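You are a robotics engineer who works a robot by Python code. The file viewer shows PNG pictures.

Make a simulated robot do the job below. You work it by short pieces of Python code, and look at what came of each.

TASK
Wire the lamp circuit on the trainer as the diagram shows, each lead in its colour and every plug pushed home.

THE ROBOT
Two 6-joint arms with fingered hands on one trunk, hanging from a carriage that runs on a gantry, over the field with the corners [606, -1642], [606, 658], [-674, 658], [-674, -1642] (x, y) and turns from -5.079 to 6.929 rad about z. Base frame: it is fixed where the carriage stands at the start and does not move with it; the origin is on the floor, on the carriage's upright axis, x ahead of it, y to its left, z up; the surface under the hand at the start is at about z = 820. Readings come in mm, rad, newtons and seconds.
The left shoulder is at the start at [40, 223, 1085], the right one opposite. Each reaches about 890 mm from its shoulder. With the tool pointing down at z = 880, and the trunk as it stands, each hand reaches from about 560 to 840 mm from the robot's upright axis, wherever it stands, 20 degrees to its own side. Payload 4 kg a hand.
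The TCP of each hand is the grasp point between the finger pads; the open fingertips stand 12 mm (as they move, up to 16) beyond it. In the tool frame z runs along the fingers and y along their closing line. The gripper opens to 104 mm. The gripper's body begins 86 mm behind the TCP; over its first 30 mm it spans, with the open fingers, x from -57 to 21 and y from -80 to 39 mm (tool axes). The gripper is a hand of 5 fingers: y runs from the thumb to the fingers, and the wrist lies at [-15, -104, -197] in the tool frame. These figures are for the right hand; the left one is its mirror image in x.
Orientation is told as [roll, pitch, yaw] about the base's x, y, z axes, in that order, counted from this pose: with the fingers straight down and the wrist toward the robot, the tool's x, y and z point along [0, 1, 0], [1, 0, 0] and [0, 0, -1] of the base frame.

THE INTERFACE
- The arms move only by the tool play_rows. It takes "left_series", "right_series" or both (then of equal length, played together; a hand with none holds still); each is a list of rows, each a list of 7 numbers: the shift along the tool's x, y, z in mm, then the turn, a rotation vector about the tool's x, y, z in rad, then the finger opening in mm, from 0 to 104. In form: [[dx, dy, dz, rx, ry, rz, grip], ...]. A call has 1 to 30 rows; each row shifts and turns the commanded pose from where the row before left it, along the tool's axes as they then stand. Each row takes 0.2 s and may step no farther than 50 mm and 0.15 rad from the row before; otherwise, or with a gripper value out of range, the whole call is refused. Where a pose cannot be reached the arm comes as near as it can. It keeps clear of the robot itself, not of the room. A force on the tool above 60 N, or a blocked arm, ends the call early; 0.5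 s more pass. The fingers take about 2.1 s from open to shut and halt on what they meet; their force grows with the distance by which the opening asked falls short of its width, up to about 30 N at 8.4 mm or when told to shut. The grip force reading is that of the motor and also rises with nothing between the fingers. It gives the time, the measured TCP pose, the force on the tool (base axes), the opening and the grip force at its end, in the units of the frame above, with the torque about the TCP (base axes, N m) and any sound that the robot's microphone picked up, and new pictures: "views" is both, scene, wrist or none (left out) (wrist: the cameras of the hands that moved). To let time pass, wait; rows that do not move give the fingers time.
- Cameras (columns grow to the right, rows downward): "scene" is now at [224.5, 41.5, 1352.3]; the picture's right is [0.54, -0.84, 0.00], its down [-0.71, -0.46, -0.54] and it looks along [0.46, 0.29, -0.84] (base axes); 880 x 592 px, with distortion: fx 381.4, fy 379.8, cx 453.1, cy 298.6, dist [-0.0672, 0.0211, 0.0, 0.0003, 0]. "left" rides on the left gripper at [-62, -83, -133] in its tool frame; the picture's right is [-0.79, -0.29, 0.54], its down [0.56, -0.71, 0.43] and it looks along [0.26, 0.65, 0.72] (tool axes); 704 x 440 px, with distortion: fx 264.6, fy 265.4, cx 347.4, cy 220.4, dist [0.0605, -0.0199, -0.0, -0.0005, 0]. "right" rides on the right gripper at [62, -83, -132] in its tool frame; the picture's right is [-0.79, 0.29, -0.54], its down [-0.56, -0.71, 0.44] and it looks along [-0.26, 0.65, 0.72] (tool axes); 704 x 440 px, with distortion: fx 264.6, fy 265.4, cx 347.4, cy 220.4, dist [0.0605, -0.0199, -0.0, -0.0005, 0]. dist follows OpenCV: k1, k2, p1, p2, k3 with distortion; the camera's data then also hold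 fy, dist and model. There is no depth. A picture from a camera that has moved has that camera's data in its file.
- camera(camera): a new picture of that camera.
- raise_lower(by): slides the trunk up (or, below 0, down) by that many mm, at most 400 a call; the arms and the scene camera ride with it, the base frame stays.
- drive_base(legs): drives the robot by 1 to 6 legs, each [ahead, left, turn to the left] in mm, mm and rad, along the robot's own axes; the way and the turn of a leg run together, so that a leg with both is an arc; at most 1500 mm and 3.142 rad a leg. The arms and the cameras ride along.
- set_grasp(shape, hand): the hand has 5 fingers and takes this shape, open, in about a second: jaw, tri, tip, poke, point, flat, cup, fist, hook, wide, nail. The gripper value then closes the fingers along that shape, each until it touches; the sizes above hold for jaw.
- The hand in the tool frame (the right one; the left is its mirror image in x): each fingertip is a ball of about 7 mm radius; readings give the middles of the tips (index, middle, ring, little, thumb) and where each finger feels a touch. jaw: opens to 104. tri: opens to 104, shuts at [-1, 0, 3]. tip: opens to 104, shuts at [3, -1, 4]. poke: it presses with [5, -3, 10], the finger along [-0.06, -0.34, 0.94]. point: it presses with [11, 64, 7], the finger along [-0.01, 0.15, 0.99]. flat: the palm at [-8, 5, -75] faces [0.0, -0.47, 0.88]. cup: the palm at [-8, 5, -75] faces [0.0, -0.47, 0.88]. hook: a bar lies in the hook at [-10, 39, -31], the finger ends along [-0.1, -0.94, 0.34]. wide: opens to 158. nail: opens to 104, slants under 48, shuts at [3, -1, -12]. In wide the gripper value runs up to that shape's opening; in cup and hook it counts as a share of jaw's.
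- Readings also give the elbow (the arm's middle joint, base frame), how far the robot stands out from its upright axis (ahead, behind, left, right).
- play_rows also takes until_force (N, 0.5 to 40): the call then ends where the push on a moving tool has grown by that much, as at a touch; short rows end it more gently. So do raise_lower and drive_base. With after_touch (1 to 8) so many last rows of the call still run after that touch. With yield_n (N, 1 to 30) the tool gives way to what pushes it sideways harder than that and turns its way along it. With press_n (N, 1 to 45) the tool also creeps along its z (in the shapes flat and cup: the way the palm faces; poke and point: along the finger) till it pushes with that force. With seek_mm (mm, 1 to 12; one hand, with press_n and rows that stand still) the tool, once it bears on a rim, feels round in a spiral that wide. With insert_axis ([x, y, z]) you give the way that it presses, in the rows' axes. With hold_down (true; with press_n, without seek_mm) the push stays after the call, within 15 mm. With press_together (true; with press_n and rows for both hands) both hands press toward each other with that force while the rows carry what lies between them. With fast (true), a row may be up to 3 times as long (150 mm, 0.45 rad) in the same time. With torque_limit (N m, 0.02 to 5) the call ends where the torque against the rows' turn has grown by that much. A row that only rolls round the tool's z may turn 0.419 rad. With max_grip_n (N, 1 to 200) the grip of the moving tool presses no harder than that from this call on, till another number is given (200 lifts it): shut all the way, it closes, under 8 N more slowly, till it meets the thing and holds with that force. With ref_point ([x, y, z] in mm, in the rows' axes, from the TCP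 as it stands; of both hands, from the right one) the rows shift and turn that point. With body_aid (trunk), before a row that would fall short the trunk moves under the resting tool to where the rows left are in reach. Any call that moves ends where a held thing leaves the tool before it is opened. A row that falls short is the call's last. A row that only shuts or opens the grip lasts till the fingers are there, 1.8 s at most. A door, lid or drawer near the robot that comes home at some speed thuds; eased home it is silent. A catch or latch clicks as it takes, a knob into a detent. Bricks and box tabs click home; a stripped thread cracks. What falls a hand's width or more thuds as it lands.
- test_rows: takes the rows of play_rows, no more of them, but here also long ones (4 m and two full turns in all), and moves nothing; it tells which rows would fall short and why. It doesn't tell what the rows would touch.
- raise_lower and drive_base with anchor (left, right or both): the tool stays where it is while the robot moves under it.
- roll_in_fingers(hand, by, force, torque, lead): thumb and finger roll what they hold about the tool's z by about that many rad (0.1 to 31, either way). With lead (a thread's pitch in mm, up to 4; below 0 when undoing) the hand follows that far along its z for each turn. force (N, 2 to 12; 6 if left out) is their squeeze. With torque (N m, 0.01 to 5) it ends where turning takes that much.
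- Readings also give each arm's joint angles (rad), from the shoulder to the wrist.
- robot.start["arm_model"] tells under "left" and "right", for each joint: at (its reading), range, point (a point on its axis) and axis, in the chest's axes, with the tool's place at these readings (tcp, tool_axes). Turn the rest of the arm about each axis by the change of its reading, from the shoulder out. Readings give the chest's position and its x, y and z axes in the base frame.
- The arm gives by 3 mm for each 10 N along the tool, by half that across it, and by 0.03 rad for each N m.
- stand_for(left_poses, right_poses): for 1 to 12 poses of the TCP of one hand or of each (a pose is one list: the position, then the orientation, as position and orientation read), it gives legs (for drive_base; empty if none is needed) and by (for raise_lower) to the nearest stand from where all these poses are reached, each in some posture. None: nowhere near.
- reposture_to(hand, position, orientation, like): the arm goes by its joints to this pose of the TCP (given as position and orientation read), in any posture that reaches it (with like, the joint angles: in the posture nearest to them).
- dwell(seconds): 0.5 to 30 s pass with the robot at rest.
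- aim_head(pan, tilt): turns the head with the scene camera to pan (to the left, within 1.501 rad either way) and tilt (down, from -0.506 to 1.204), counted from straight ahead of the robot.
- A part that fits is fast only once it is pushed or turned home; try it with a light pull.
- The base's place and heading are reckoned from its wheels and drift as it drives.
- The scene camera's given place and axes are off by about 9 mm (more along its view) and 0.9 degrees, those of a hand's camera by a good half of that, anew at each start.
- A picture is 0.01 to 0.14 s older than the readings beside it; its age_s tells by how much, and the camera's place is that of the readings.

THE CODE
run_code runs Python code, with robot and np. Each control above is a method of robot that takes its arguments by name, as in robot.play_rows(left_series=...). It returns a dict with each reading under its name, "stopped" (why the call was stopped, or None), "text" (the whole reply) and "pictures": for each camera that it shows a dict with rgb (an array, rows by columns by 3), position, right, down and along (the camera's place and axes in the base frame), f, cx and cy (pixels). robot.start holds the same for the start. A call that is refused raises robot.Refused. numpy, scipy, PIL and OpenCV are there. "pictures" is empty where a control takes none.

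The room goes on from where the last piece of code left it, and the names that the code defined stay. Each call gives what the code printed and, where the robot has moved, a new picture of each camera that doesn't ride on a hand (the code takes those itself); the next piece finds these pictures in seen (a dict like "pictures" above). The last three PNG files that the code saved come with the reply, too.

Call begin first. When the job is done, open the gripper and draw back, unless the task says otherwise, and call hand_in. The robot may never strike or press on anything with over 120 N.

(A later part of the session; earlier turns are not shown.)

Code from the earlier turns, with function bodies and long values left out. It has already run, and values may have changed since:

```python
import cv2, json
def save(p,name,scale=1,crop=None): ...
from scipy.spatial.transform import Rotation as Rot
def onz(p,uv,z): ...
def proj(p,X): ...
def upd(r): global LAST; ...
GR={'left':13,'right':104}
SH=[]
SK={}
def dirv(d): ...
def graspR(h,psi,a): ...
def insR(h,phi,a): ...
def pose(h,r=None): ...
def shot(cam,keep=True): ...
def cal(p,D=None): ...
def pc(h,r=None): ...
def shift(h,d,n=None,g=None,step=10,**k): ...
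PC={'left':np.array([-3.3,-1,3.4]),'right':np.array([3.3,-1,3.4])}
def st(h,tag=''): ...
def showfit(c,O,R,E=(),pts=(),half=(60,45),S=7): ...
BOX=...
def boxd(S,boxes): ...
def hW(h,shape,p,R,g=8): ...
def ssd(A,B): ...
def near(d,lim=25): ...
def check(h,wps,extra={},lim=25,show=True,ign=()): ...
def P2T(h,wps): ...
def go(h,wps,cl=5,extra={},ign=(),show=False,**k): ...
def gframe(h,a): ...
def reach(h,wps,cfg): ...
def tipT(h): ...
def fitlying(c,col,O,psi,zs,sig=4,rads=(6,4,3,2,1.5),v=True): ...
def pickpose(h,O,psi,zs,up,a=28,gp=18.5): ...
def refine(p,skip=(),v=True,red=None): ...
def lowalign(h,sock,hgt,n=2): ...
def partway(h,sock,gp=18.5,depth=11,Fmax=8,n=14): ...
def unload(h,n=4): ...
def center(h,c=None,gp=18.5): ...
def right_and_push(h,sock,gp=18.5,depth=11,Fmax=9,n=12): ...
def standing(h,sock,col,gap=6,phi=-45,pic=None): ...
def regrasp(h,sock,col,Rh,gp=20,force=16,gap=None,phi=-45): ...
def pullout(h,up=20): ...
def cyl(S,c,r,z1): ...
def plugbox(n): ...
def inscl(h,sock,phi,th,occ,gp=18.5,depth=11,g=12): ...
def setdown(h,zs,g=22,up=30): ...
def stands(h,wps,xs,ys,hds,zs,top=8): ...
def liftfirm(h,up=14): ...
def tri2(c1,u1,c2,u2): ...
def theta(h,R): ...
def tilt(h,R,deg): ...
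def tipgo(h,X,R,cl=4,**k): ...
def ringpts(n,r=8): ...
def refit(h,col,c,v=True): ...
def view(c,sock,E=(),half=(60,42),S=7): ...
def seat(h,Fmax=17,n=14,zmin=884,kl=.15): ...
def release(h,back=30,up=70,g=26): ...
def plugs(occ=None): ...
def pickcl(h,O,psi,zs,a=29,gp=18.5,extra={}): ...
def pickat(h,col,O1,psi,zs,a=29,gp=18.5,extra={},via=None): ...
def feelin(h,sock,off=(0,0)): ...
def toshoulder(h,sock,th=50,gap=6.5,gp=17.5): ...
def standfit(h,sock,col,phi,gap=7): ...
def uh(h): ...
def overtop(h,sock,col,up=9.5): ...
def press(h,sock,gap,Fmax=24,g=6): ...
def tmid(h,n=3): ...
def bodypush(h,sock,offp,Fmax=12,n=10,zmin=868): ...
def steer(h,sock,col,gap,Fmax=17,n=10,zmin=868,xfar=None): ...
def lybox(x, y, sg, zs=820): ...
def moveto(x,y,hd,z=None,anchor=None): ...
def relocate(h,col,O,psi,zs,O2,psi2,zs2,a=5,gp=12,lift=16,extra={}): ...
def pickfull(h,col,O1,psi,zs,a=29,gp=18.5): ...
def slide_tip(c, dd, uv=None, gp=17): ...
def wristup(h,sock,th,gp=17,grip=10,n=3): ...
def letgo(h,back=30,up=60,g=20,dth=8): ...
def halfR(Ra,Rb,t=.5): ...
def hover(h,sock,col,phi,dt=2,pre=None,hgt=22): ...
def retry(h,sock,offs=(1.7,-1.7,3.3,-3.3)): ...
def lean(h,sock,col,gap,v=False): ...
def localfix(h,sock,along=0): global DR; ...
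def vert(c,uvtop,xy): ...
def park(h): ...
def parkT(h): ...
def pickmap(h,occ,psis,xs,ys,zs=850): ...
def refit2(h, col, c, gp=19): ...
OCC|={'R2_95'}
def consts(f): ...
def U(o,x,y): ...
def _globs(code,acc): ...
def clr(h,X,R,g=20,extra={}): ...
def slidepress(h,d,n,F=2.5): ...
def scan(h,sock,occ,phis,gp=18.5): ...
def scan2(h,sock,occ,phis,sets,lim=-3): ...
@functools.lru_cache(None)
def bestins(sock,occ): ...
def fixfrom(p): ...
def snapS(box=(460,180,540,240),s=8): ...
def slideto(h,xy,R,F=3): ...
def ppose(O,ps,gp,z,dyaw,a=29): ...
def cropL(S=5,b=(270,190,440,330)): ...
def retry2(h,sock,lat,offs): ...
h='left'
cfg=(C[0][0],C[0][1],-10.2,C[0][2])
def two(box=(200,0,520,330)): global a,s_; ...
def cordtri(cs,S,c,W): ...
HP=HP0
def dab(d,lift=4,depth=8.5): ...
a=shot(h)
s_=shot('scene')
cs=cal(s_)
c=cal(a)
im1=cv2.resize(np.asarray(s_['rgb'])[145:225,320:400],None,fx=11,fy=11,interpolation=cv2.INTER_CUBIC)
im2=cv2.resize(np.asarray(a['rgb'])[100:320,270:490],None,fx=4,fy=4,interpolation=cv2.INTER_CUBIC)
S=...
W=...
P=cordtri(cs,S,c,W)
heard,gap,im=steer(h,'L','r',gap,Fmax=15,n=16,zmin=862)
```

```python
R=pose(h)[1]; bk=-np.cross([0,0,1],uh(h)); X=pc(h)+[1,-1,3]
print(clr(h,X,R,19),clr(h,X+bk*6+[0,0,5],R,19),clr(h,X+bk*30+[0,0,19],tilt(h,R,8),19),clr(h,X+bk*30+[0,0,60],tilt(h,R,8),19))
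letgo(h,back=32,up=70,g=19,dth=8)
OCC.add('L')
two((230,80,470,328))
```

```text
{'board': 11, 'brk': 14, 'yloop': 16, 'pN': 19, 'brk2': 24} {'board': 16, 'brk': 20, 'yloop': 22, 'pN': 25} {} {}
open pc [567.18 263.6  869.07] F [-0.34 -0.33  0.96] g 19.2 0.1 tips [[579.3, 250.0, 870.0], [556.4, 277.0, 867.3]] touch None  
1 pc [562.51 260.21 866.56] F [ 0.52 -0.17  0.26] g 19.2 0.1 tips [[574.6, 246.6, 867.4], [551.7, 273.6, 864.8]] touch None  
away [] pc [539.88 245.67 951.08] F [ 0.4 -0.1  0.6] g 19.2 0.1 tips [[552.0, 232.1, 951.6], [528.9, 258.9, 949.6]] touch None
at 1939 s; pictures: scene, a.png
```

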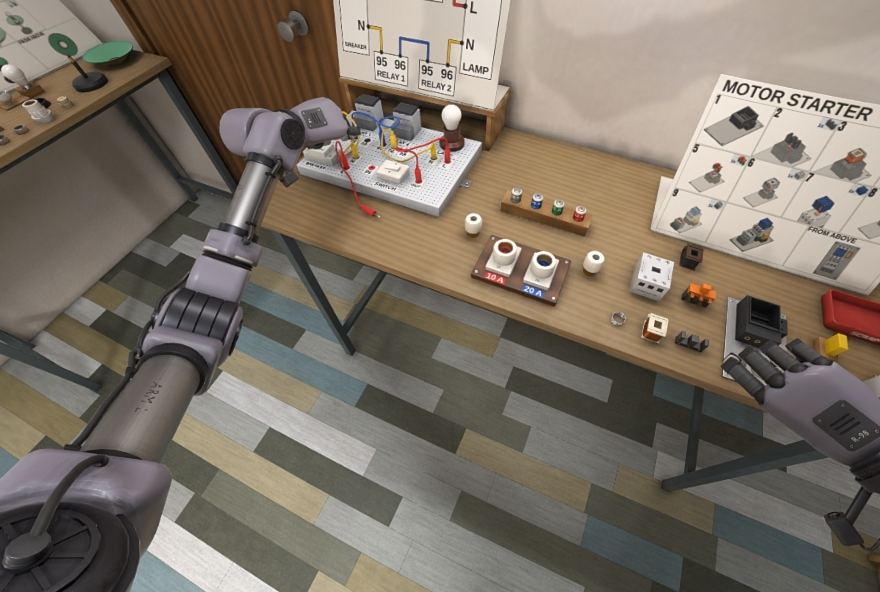

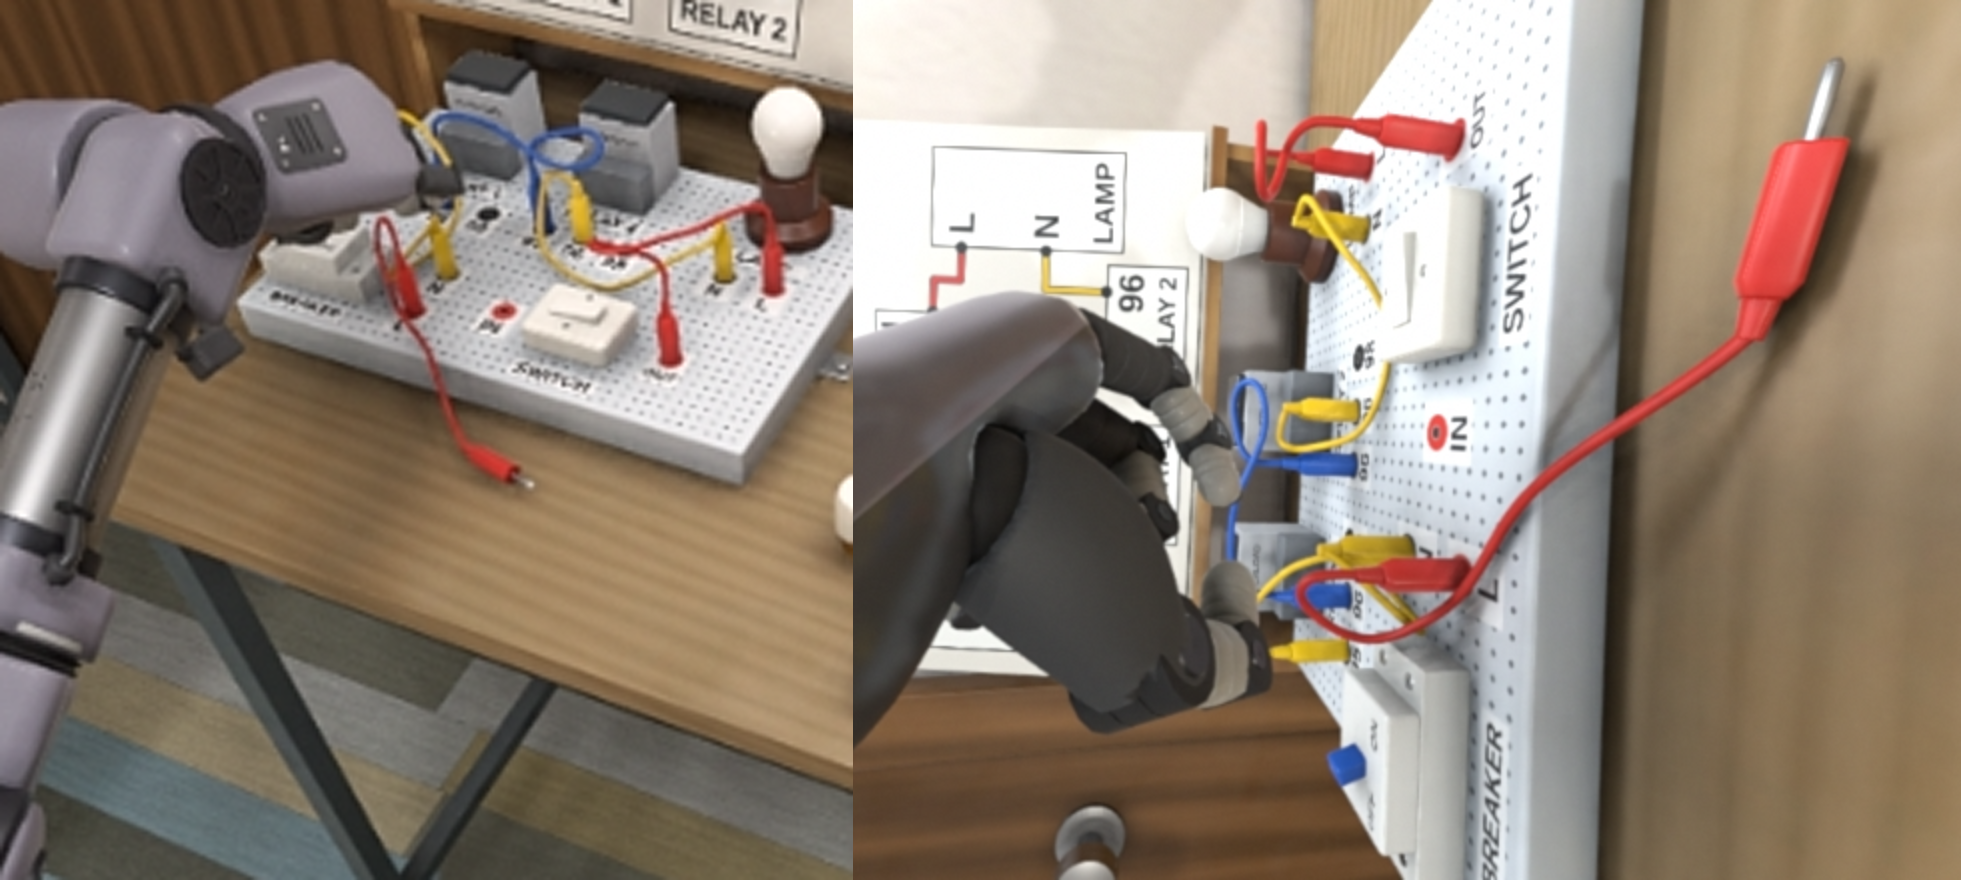

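```python
c=refine(a,OCC)
f_=onz(c,((1816-553)/2,141/2),826); r_=onz(c,((1750-553)/2,338/2),826); ps=np.degrees(np.arctan2(*(f_-r_)[1::-1])); print(f_,r_,ps)
O1,psi,Rl,E=fitlying(c,'r',f_,ps,820); save(showfit(c,O1,Rl,E,(),(70,90),5),'b.png')
BOX['rloop']=(555,590,258,300,850,928)
for a_,gp_ in [(5,12),(10,14),(15,16),(20,18),(29,22)]: print(a_,gp_,pickcl(h,O1,psi,820,a_,gp_))
for x,y,p_ in [(450,120,255),(445,125,250),(450,130,265)]: print(x,y,p_,pickcl(h,[x,y,826],p_,820,29,22))
X,R=pickpose(h,O1,psi,820,43,5,12); check(h,P2T(h,[((500,200,960),halfR(pose(h)[1],R)),(X+[0,0,50],R),(X,R)]),plugs())
```

```text
left 2 sockets; shift [-0.21  0.29  0.26] [-0.7  0.5  1.2] err 0.1
[482.05 140.81 826.  ] [492.87 184.44 826.  ] -103.93109782644856
lying plug face [482.91 141.53 826.06] psi -103.0 136
5 12 {'board': -10, 'table': -1}
10 14 {'board': -11, 'table': 0}
15 16 {'board': -11, 'table': 0}
20 18 {'board': -12, 'table': 0}
29 22 {'board': -14, 'table': 0, 'sw': 21}
450 120 255 {'table': 0, 'board': 18}
445 125 250 {'table': 0, 'board': 22}
450 130 265 {'table': 0}
ok  m0.78 e0.000 sv0.37 [ 0.7  0.7  1.4  0.6 -1.2 -0.4] {}
ok  m0.59 e0.000 sv0.38 [ 0.7  0.6  1.3  0.6 -1.4  0. ] {}
ok  m0.64 e0.000 sv0.38 [ 0.7  0.6  1.3  0.6 -1.3  0. ] {'board': 18}
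at 1939 s; pictures: b.png
```

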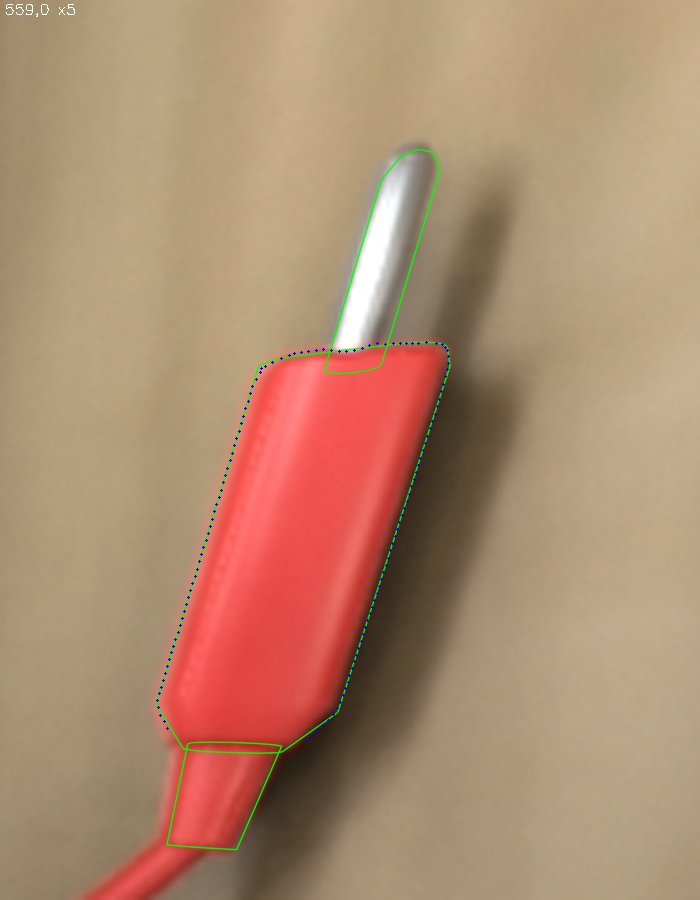

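```python
def rollR(psi,a,b):
    R=graspR(h,psi,a); return Rot.from_rotvec(dirv(psi)*np.radians(b)).as_matrix()@R
for a_ in (5,15,29):
  for b in (0,8,14,20,26):
    R=rollR(psi,a_,b); X=np.r_[(O1-dirv(psi)*14)[:2],827+abs(np.sin(np.radians(b)))*15]
    S=hW(h,'nail',X-R@PC[h],R,20); d=boxd(S,{**BOX,**plugs()})
    i=int(np.argmin([boxd(S[j:j+1],{'b':BOX['board']})['b'] for j in range(len(S))]))
    print(a_,b,'u',(R@gframe(h,0)[0]).round(2),near(d,22),S[i].round(0),reach(h,[(X,R)],cfg))
```

```text
5 0 u [ 0.97 -0.23  0.  ] {'board': -10, 'table': -1} [534. 151. 846.   9.] (array([0.8]), array([0.38]))
5 8 u [ 0.96 -0.22  0.14] {'board': -4, 'table': -1} [531. 151. 854.   9.] (array([0.95]), array([0.39]))
5 14 u [ 0.95 -0.22  0.24] {'table': -2, 'board': 0} [525. 152. 854.   9.] (array([1.08]), array([0.37]))
5 20 u [ 0.92 -0.21  0.34] {'table': -5, 'board': 5} [521. 152. 853.   8.] (array([1.11]), array([0.33]))
5 26 u [ 0.88 -0.2   0.44] {'table': -7, 'board': 8} [517. 152. 851.   8.] (array([1.1]), array([0.27]))
15 0 u [ 0.97 -0.23 -0.  ] {'board': -10, 'table': 0} [534. 154. 844.   9.] (array([0.77]), array([0.31]))
15 8 u [ 0.96 -0.22  0.14] {'board': -6, 'table': -1} [532. 154. 853.   9.] (array([0.92]), array([0.33]))
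15 14 u [ 0.95 -0.22  0.24] {'table': -1, 'board': -1} [526. 154. 853.   9.] (array([1.05]), array([0.33]))
15 20 u [ 0.92 -0.21  0.34] {'table': -4, 'board': 4} [521. 153. 852.   8.] (array([1.16]), array([0.3]))
15 26 u [ 0.88 -0.2   0.44] {'table': -7, 'board': 7} [519. 154. 857.   8.] (array([1.18]), array([0.25]))
29 0 u [ 0.97 -0.23 -0.  ] {'board': -11, 'table': 0} [535. 158. 842.   9.] (array([0.73]), array([0.18]))
29 8 u [ 0.96 -0.22  0.14] {'board': -9, 'table': -1} [533. 158. 850.   9.] (array([0.85]), array([0.23]))
29 14 u [ 0.95 -0.22  0.24] {'board': -3, 'table': -1} [527. 157. 851.   9.] (array([0.95]), array([0.24]))
29 20 u [ 0.92 -0.21  0.34] {'table': -3, 'board': 2} [525. 157. 856.   9.] (array([1.]), array([0.24]))
29 26 u [ 0.88 -0.2   0.44] {'table': -6, 'board': 6} [520. 155. 856.   8.] (array([1.02]), array([0.23]))
at 1939 s; pictures: none, as the robot has not moved
```

```python
nrm=dirv(psi+90); mid=O1-dirv(psi)*15
for a_ in (0,8,15,22):
    R=graspR(h,psi+90,a_); X=np.r_[(mid+nrm*21)[:2],829.5]; X2=X+dirv(190)*46
    print(a_,X.round(0),clr(h,X,R,8),clr(h,X2,R,8),reach(h,[(X,R),(X2,R),(X+[0,0,80],R)],cfg))
R=graspR(h,psi+90,10); Rn=pose(h)[1]
check(h,P2T(h,[((490,200,975),halfR(Rn,R,.4)),((480,165,960),R),(X+[0,0,60],R),(X,R)]),plugs())
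```

```text
0 [507. 151. 830.] {'arch': -9, 'table': 2, 'board': 11} {'table': 2, 'arch': 24} (array([0.15, 0.34, 0.4 ]), array([0.05, 0.34, 0.19]))
8 [507. 151. 830.] {'table': 2, 'arch': 8, 'board': 14} {'table': 2} (array([0.55, 0.36, 0.38]), array([0.25, 0.42, 0.31]))
15 [507. 151. 830.] {'table': 2, 'board': 15, 'arch': 24} {'table': 2} (array([0.56, 0.41, 0.4 ]), array([0.34, 0.47, 0.38]))
22 [507. 151. 830.] {'table': 2, 'board': 15} {'table': 2} (array([0.6 , 0.46, 0.43]), array([0.41, 0.5 , 0.44]))
ok  m0.84 e0.000 sv0.36 [ 0.6  0.6  1.5 -0.1 -1.2  0.2] {}
ok  m0.23 e0.000 sv0.41 [ 1.   0.3  1.  -0.4 -1.8  1.4] {}
ok  m0.29 e0.000 sv0.33 [ 1.   0.3  0.8 -0.5 -1.6  1.5] {}
ok  m0.46 e0.000 sv0.28 [ 0.9  0.3  0.7 -0.5 -1.5  1.6] {'table': 2, 'arch': 12, 'board': 14}
at 1939 s; pictures: none, as the robot has not moved
```

```python
R=graspR(h,psi+90,16); mid=O1-dirv(psi)*14; X=np.r_[(mid+nrm*21)[:2],830]; GR[h]=8
go(h,P2T(h,[((490,200,975),halfR(Rn,R,.4)),((480,165,960),R),(X+[0,0,60],R),(X+[0,0,28],R)]),cl=5,extra=plugs(),step=15)
upd(robot.dwell(seconds=.5)); st(h); two((300,120,440,264))
```

```text
pc [505.8  149.09 856.2 ] F [ 0.27  0.05 -0.05] g 8.3 0.0 tips [[509.0, 160.4, 856.7], [503.0, 137.9, 856.3]] touch None
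at 1947 s; pictures: scene, a.png
```

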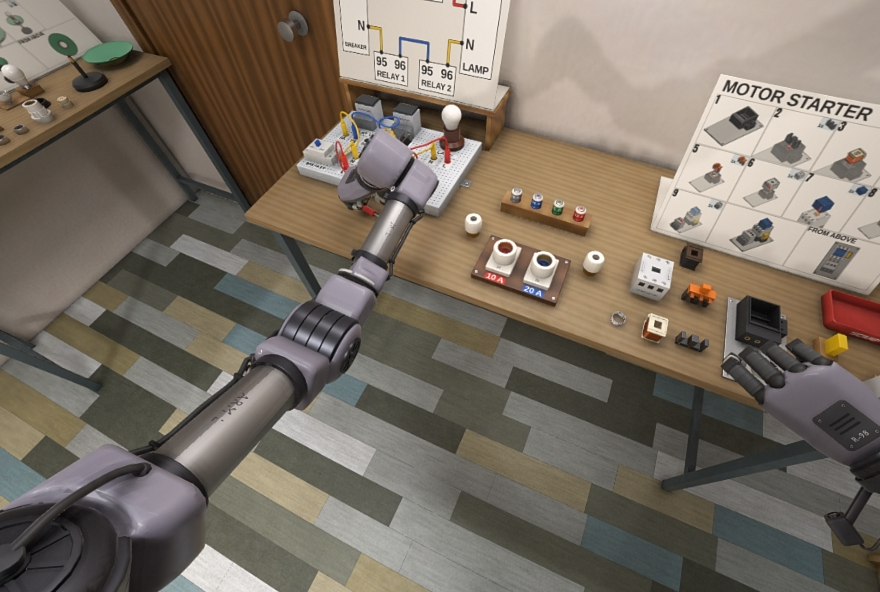

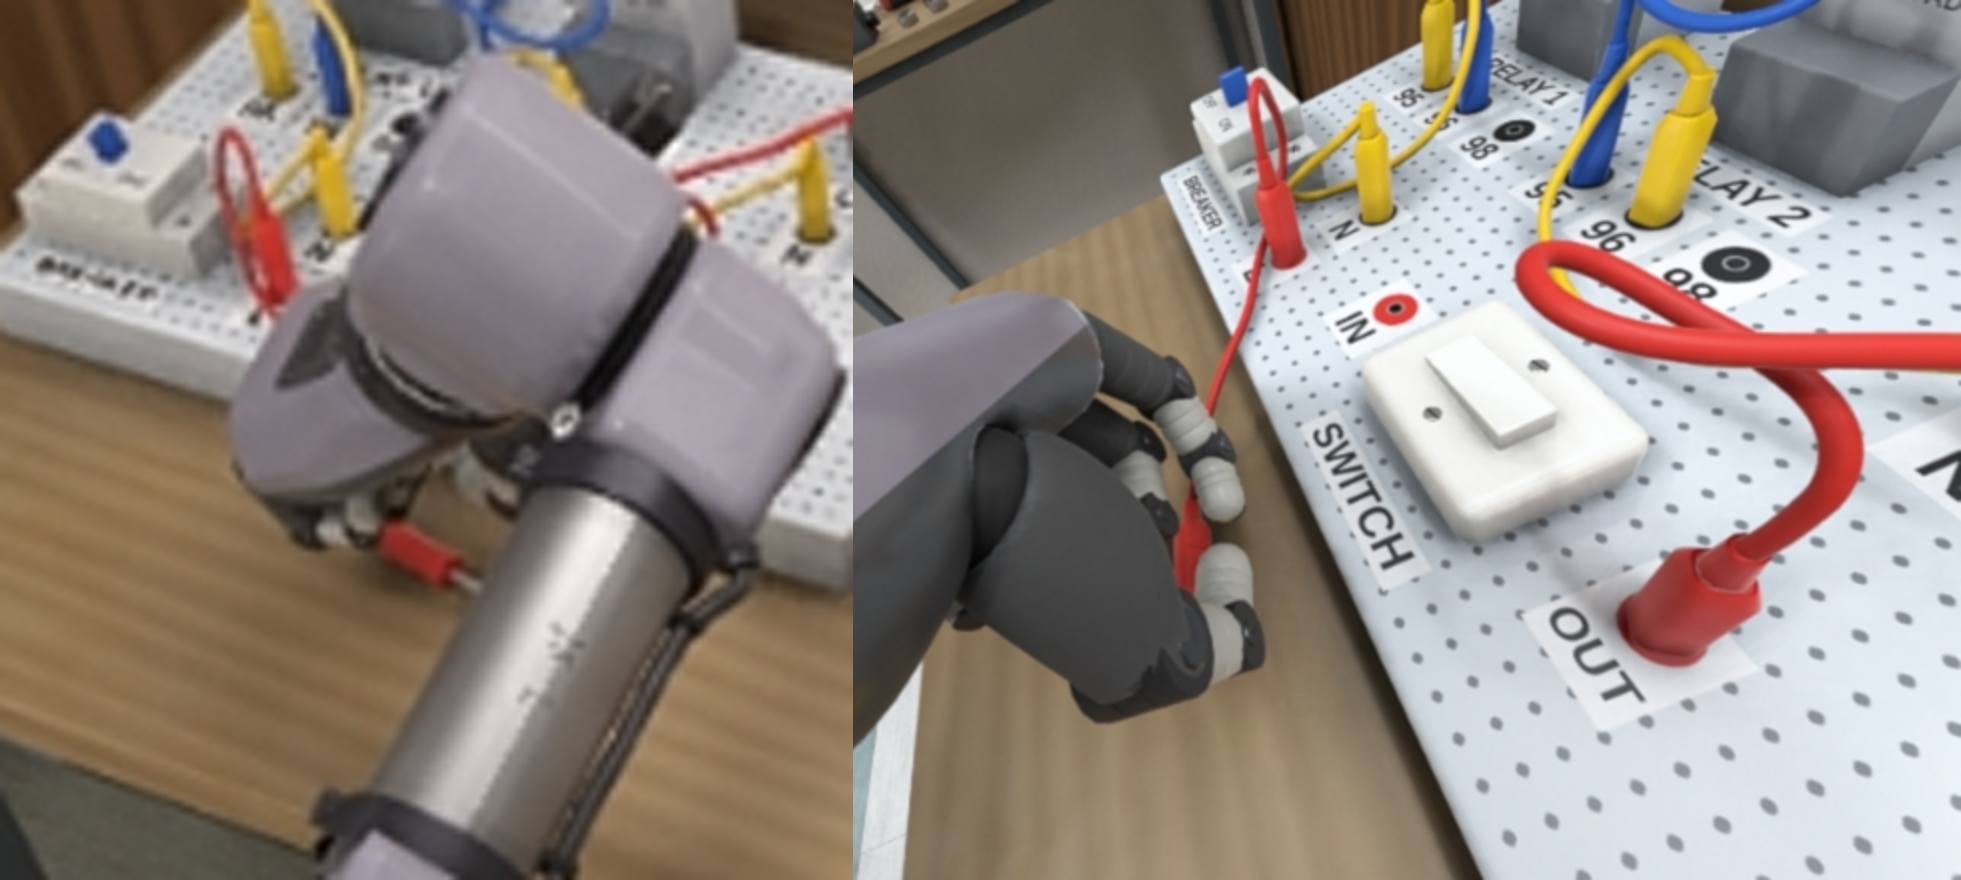

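```python
r=shift(h,np.r_[(X-pc(h))[:2]+[0,1.5],830.5-pc(h)[2]],step=3,until_force=1.5); upd(robot.dwell(seconds=.5)); print(r['stopped']); st(h)
i1=cropL(4,(250,170,450,370))
r=shift(h,dirv(182)*25,step=3,until_force=2); upd(robot.dwell(seconds=.5)); print(r['stopped']); st(h)
i2=cropL(4,(250,170,450,370)); save(np.hstack([i1,i2]),'a.png')
```

```text
None
 pc [507.9  151.19 829.9 ] F [ 0.   -0.08 -0.13] g 8.3 0.2 tips [[511.1, 162.5, 830.4], [505.1, 140.0, 830.0]] touch None  
None
 pc [483.2  151.76 830.4 ] F [0.29 0.23 0.06] g 8.3 0.0 tips [[486.4, 163.1, 830.9], [480.4, 140.6, 830.5]] touch None
at 1953 s; pictures: scene, a.png
```

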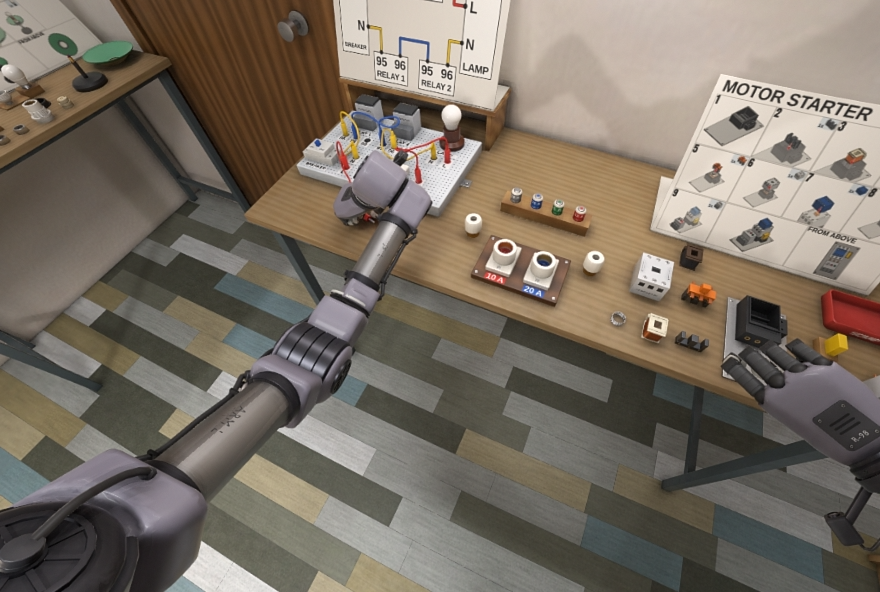

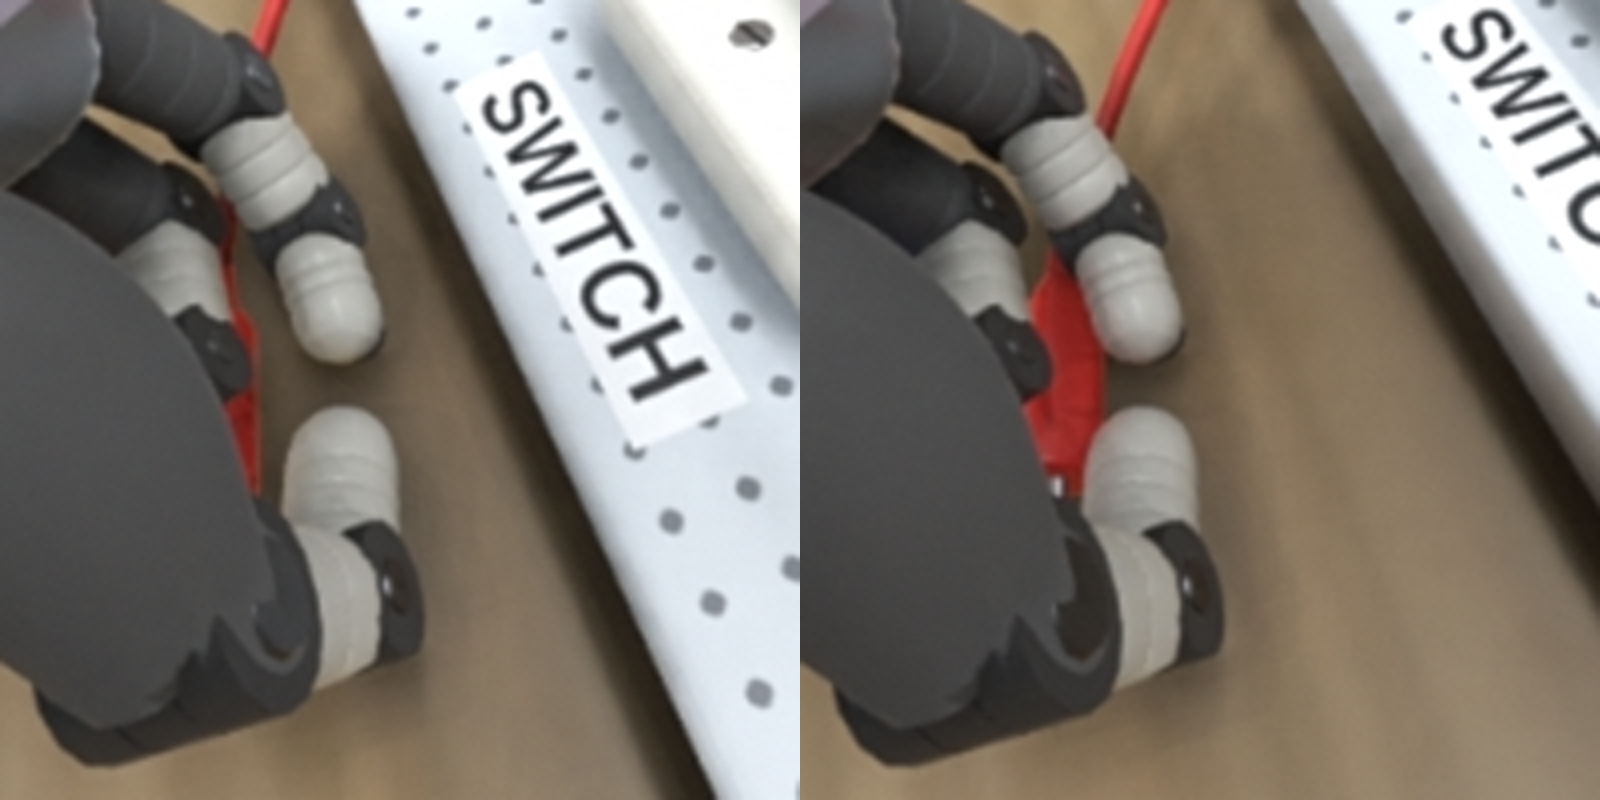

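```python
r=shift(h,dirv(172)*22,step=3,until_force=2); upd(robot.dwell(seconds=.5)); print(r['stopped']); st(h)
i1=cropL(4,(250,170,450,370))
r=shift(h,dirv(-10)*9+[0,0,3],step=3,until_force=2)
r=shift(h,[6,0,45],step=6,until_force=2); upd(robot.dwell(seconds=.5)); st(h)
Rp_=graspR(h,255,29)
go(h,P2T(h,[((470,165,930),halfR(pose(h)[1],Rp_)),((452,165,900),Rp_)]),cl=5,extra=plugs(),step=15,show=True)
upd(robot.dwell(seconds=.5)); a=shot(h)
save(np.hstack([cv2.resize(i1,(880,880)),cv2.resize(np.asarray(a['rgb']),None,fx=2,fy=2)[:,100:1200]]),'a.png')
```

```text
None
 pc [460.09 155.52 832.2 ] F [ 0.14 -0.56  0.03] g 8.2 0.0 tips [[463.3, 166.8, 832.7], [457.3, 144.3, 832.3]] touch None  
 pc [475.69 153.75 878.5 ] F [ 0.17 -0.49  0.24] g 8.2 0.0 tips [[478.9, 165.1, 879.0], [472.9, 142.5, 878.6]] touch None  
ok  m0.37 e0.000 sv0.40 [ 0.6  0.7  1.5  0.4 -1.5  1. ] {}
ok  m0.56 e0.000 sv0.27 [ 0.7  0.8  1.1  1.1 -1.4  0. ] {}
at 1963 s; pictures: scene, a.png
```

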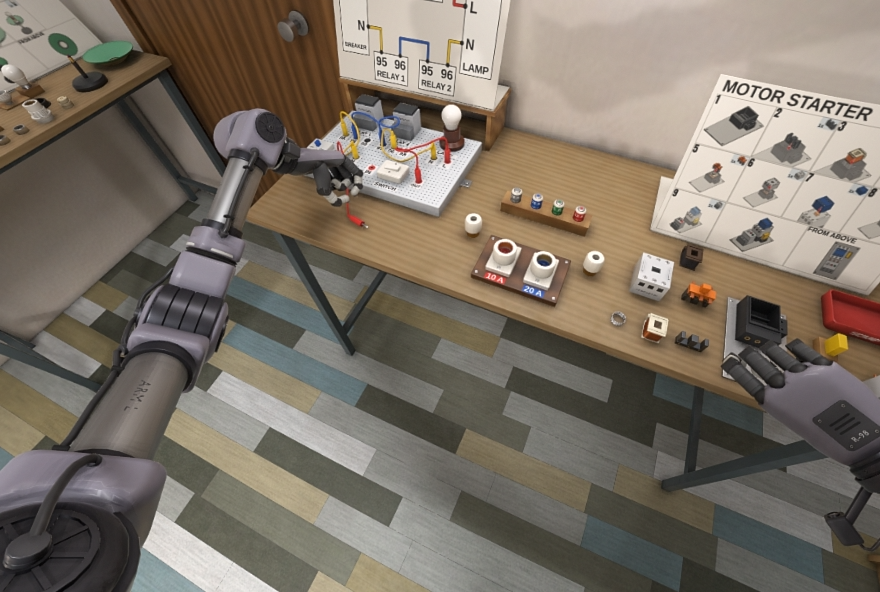

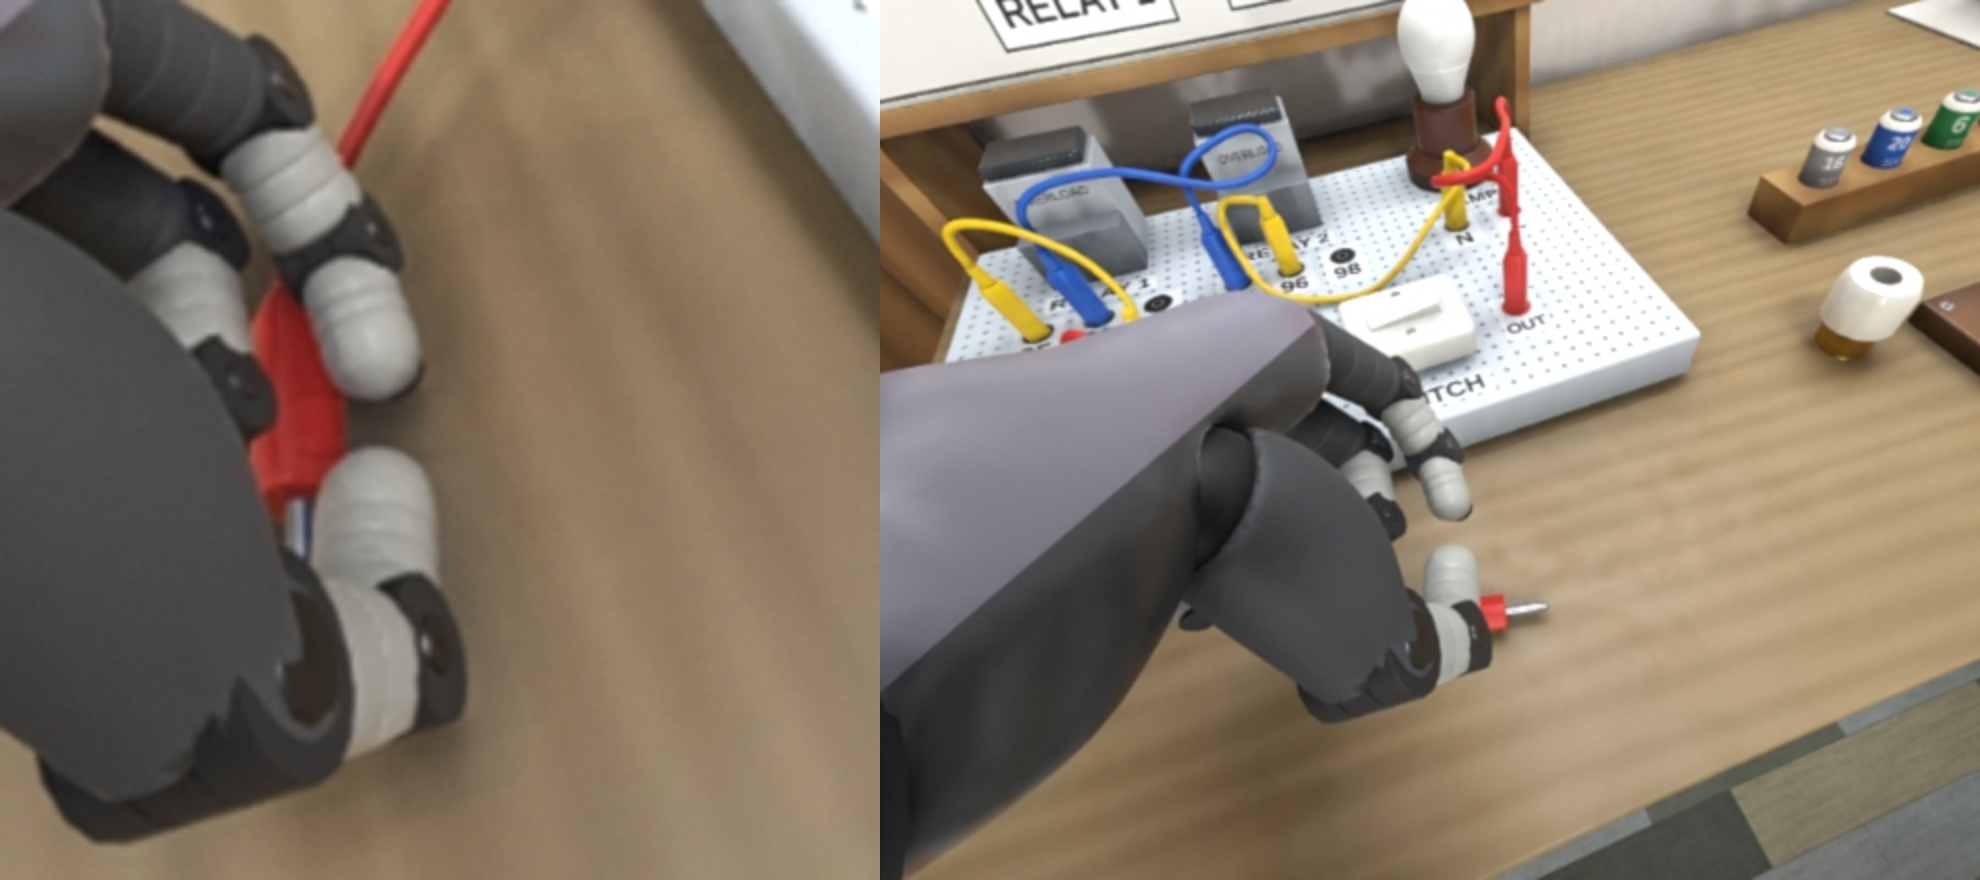

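```python
c=refine(a,OCC)
f_=onz(c,(362.5,306),826); t_=onz(c,(384,303),826); ps=np.degrees(np.arctan2(*(t_-f_)[1::-1])); print(f_,t_,ps)
print(pickcl(h,f_,ps,820,29,22))
for ph in (-60,-55,-50,-45,-40,-35,-30):
    print(ph,inscl(h,'IN',ph,29,OCC,gp=22,depth=5,g=6),'|',inscl(h,'IN',ph,40,OCC,gp=22,depth=17.8,g=6),'|',inscl(h,'IN',ph,50,OCC,gp=22,depth=17.8,g=6))
O1,psi,im=pickat(h,'r',f_,ps,820,a=29,gp=22)
save(np.hstack([im,cv2.resize(np.asarray(SH[-1]['rgb']),(1008,630))]),'a.png')
```

```text
left 2 sockets; shift [ 0.3  -0.08 -0.47] [ 1.1  0.5 -0.1] err 0.13
[445.7  151.41 826.  ] [441.64 134.02 826.  ] -103.1473781563107
{'table': 0}
-60 {'rocker': 9, 'arch': 10, 'sw': 12, 'rloop': 13, 'pL': 14} | {'rocker': 0, 'sw': 2, 'arch': 11, 'rloop': 13, 'pL': 14, 'board': 14} | {'sw': 2, 'rocker': 3, 'rloop': 13, 'pL': 14, 'board': 15, 'arch': 15}
-55 {'arch': 6, 'rocker': 10, 'sw': 13, 'rloop': 16, 'pL': 17} | {'rocker': 2, 'sw': 2, 'arch': 9, 'board': 14, 'rloop': 16, 'pL': 17} | {'sw': 3, 'rocker': 5, 'arch': 13, 'board': 15, 'rloop': 15, 'pL': 16}
-50 {'arch': 3, 'rocker': 11, 'sw': 14, 'rloop': 18} | {'sw': 3, 'rocker': 5, 'arch': 7, 'board': 14, 'rloop': 18} | {'sw': 4, 'rocker': 8, 'arch': 12, 'board': 15, 'rloop': 18}
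-45 {'arch': 2, 'rocker': 13, 'sw': 14} | {'sw': 3, 'arch': 6, 'rocker': 7, 'board': 14} | {'sw': 5, 'rocker': 11, 'arch': 11, 'board': 15}
-40 {'arch': -1, 'sw': 15, 'rocker': 15} | {'sw': 4, 'arch': 5, 'rocker': 8, 'board': 14} | {'sw': 6, 'arch': 11, 'rocker': 13, 'board': 15}
-35 {'arch': -3, 'sw': 16, 'rocker': 16} | {'arch': 3, 'sw': 6, 'rocker': 10, 'board': 14} | {'sw': 7, 'arch': 10, 'board': 15, 'rocker': 15}
-30 {'arch': -5, 'sw': 16, 'rocker': 17} | {'arch': 2, 'sw': 7, 'rocker': 12, 'board': 14} | {'sw': 9, 'arch': 10, 'board': 15, 'rocker': 17}
lying plug face [445.11 150.48 826.  ] psi -103.4 64
at 1965 s; pictures: scene, a.png
```

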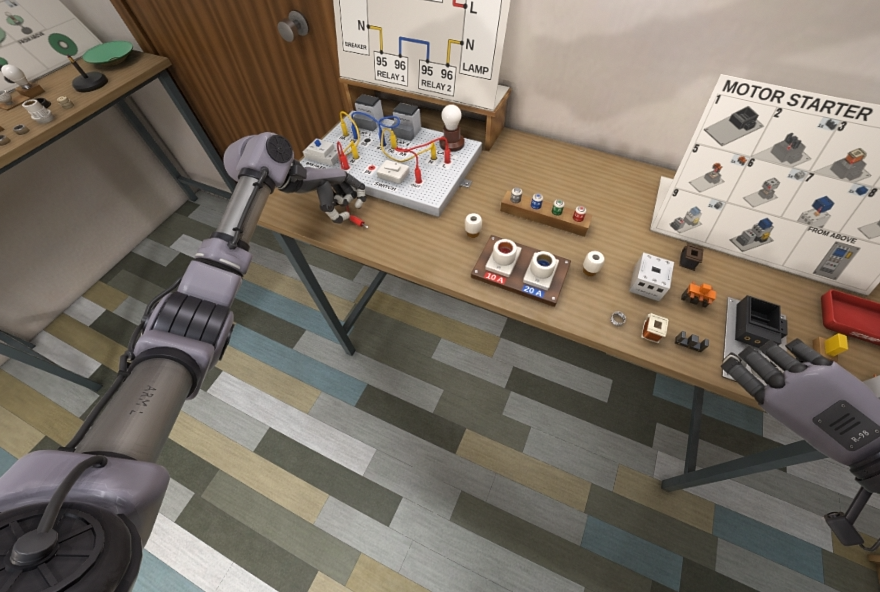

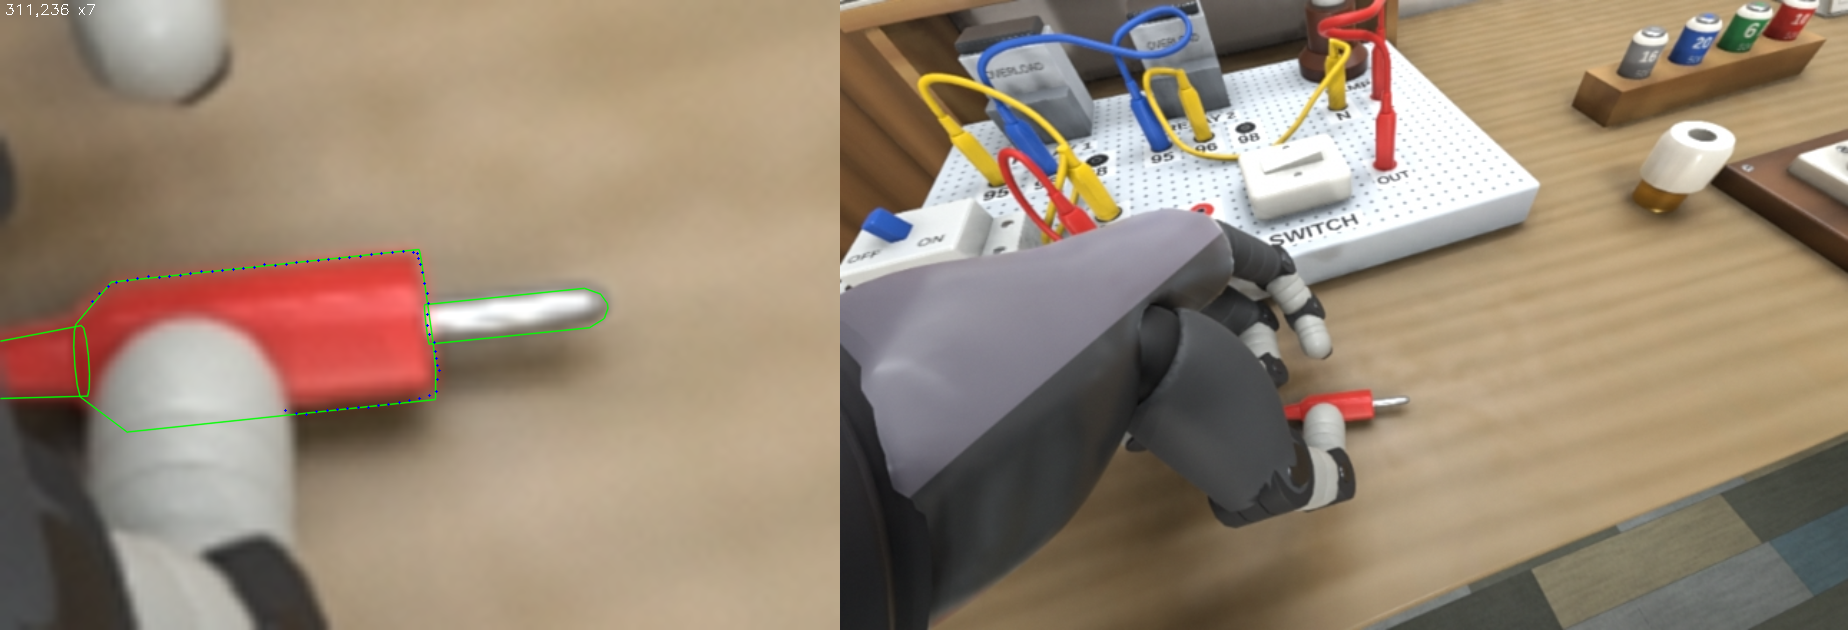

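```python
s_=shot('scene'); cs=cal(s_)
cand=[p for p in SH[-14:] if p['cam']=='left']
for i,p in enumerate(cand): print(i,cal(p)['position'].round(0))
im1=cv2.resize(np.asarray(s_['rgb'])[110:200,330:470],None,fx=8,fy=8,interpolation=cv2.INTER_CUBIC)
save(im1,'a.png')
```

```text
0 [409. 233. 875.]
1 [409. 231. 872.]
2 [408. 231. 872.]
3 [408. 231. 872.]
4 [382. 214. 979.]
5 [531.  69. 995.]
6 [535.  70. 970.]
7 [508.  71. 970.]
8 [487.  74. 969.]
9 [ 377.  172. 1044.]
10 [ 376.  177. 1000.]
at 1965 s; pictures: a.png
```

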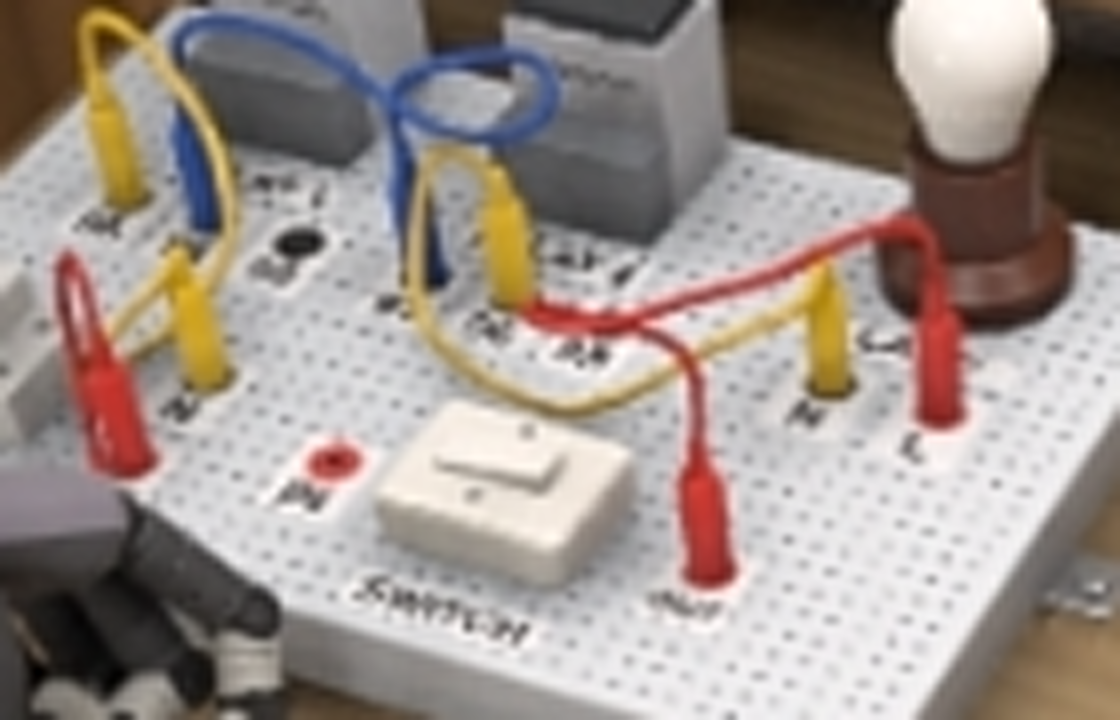

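```python
c5=cal(cand[5])
S=[np.array([330,110])+np.array(q)/8-.44 for q in [(528,312),(560,324),(610,325),(660,308),(760,275),(850,240)]]
W=[((q[0]-553)/2,q[1]/2) for q in [(1528,272),(1560,305),(1650,338),(1780,350),(1940,350)]]
Pa=cordtri(cs,S,c5,W)
S2=[np.array([330,110])+np.array(q)/8-.44 for q in [(528,312),(560,310),(620,325),(670,342),(695,375),(697,440)]]
W2=[((q[0]-553)/2,q[1]/2) for q in [(1565,255),(1680,315),(1800,385),(1845,450),(1790,520)]]
Pb=cordtri(cs,S2,c5,W2)
AR=np.vstack([np.c_[np.linspace(P_[i],P_[i+1],6),np.full(6,2.)] for P_ in (Pa,Pb) for i in range(len(P_)-1)])
def cl2(ph,th,gp,depth,g=6):
    R=insR(h,ph,th);X=SK['IN']+[0,0,gp+17.8-depth];S=hW(h,'nail',X-R@PC[h],R,g)
    d=boxd(S,{k:v for k,v in {**BOX,**plugs()}.items() if k not in('arch','board')}); d['ar']=ssd(S,AR); return near(d,18)
for ph in (-50,-40,-30,-20,-10,0,10):
    print(ph,cl2(ph,29,22,5),'|',cl2(ph,40,22,17.8),'|',cl2(ph,50,22,17.8),reach(h,[(SK['IN']+[0,0,60],insR(h,ph,29)),(SK['IN']+[0,0,22],insR(h,ph,42))],cfg))
```

```text
[488. 136.] [568.6 115.3 943.3] 0.12 47
[504. 152.] [568.2 108.7 942.9] 0.08 58
[548. 169.] [573.4 100.9 941. ] 0.09 75
[614. 175.] [582.8  94.5 938.8] 0.09 94
[694. 175.] [593.9  88.5 937.3] 0.12 114
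[506. 128.] [581.6 124.4 933. ] 0.05 58
[564. 158.] [582.9 105.8 934.8] 0.1 95
[624. 192.] [651.6 120.7 858.7] 0.08 173
[646. 225.] [589.8  86.6 924.8] 0.0 147
[618. 260.] [558.2  76.4 955.6] 0.08 123
-50 {'rocker': 11, 'sw': 14, 'rloop': 18} | {'sw': 3, 'rocker': 5, 'rloop': 18} | {'sw': 4, 'rocker': 8, 'rloop': 18} (array([0.97, 0.8 ]), array([0.25, 0.25]))
-40 {'sw': 15, 'rocker': 15, 'ar': 15} | {'sw': 4, 'rocker': 8} | {'sw': 6, 'rocker': 13} (array([0.89, 0.81]), array([0.24, 0.28]))
-30 {'ar': 10, 'sw': 16, 'rocker': 17} | {'sw': 7, 'rocker': 12, 'ar': 16} | {'sw': 9, 'rocker': 17} (array([0.83, 0.74]), array([0.2 , 0.27]))
-20 {'ar': 10} | {'sw': 11, 'ar': 13, 'rocker': 16} | {'sw': 13, 'ar': 18} (array([0.68, 0.6 ]), array([0.19, 0.21]))
-10 {'ar': 0} | {'ar': 6, 'sw': 16} | {'ar': 12} (array([0.48, 0.38]), array([0.18, 0.14]))
0 {'ar': -2, 'sw': 18} | {'ar': 0, 'sw': 12, 'rocker': 16} | {'ar': 5, 'sw': 15} (array([-1., -1.]), array([0., 0.]))
10 {'ar': -16, 'sw': 14, 'rocker': 14, 'pOUT': 18} | {'ar': -12, 'sw': 7, 'rocker': 11} | {'ar': -8, 'sw': 10, 'rocker': 17} (array([-1., -1.]), array([0., 0.]))
at 1965 s; pictures: none, as the robot has not moved
```

```python
BOX['arch']=(565,600,80,126,928,946); BOX['arch2']=(586,700,40,98,850,945)
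pickfull(h,'r',O1,psi,820,a=29,gp=22.5)
HP0=HP
```

```text
lying plug face [445.06 150.48 826.  ] psi -103.3 64
down pc [449.24 172.96 829.27] F [-0.8 -0.5  0.9] g 22.3 0.0 tips [[466.8, 168.4, 829.3], [431.8, 176.0, 830.1]] touch None stopped in row 11 (left hand): the force on the tool changed by as much as was asked; the commanded pose now lies on the row's line, as far along as the tool got 
closed pc [449.65 173.57 828.77] F [ 0.11 -0.43  2.93] g 10.0 5.2 tips [[460.3, 170.0, 828.6], [437.4, 177.4, 829.5]] touch [(0, [456.0, 172.2, 828.7]), (4, [443.6, 176.6, 826.2])]  
lifted pc [449.21 173.66 841.27] F [-0.4 -0.1 -0.3] g 9.2 2.9 tips [[459.9, 170.1, 841.1], [436.1, 177.6, 840.8]] touch [(0, [454.4, 172.8, 841.9]), (4, [441.4, 175.4, 841.5])]  
firm pc [449.25 173.58 841.07] F [-0.08  0.01  0.  ] g 6.6 13.7 tips [[458.5, 171.4, 841.9], [437.4, 178.4, 840.3]] touch [(0, [453.8, 172.3, 840.8]), (4, [441.0, 177.0, 840.2])]  
fit d [-0.06  0.02 -0.13] [-0.02  0.39 10.94] sd [0.14 0.15 0.11] [0.65 0.36 1.73] n [90] med 0.09
[441.01 152.57 838.9 ] [-0.36 -0.93 -0.  ] gp 22.6
at 1977 s; pictures: scene, a.png
```

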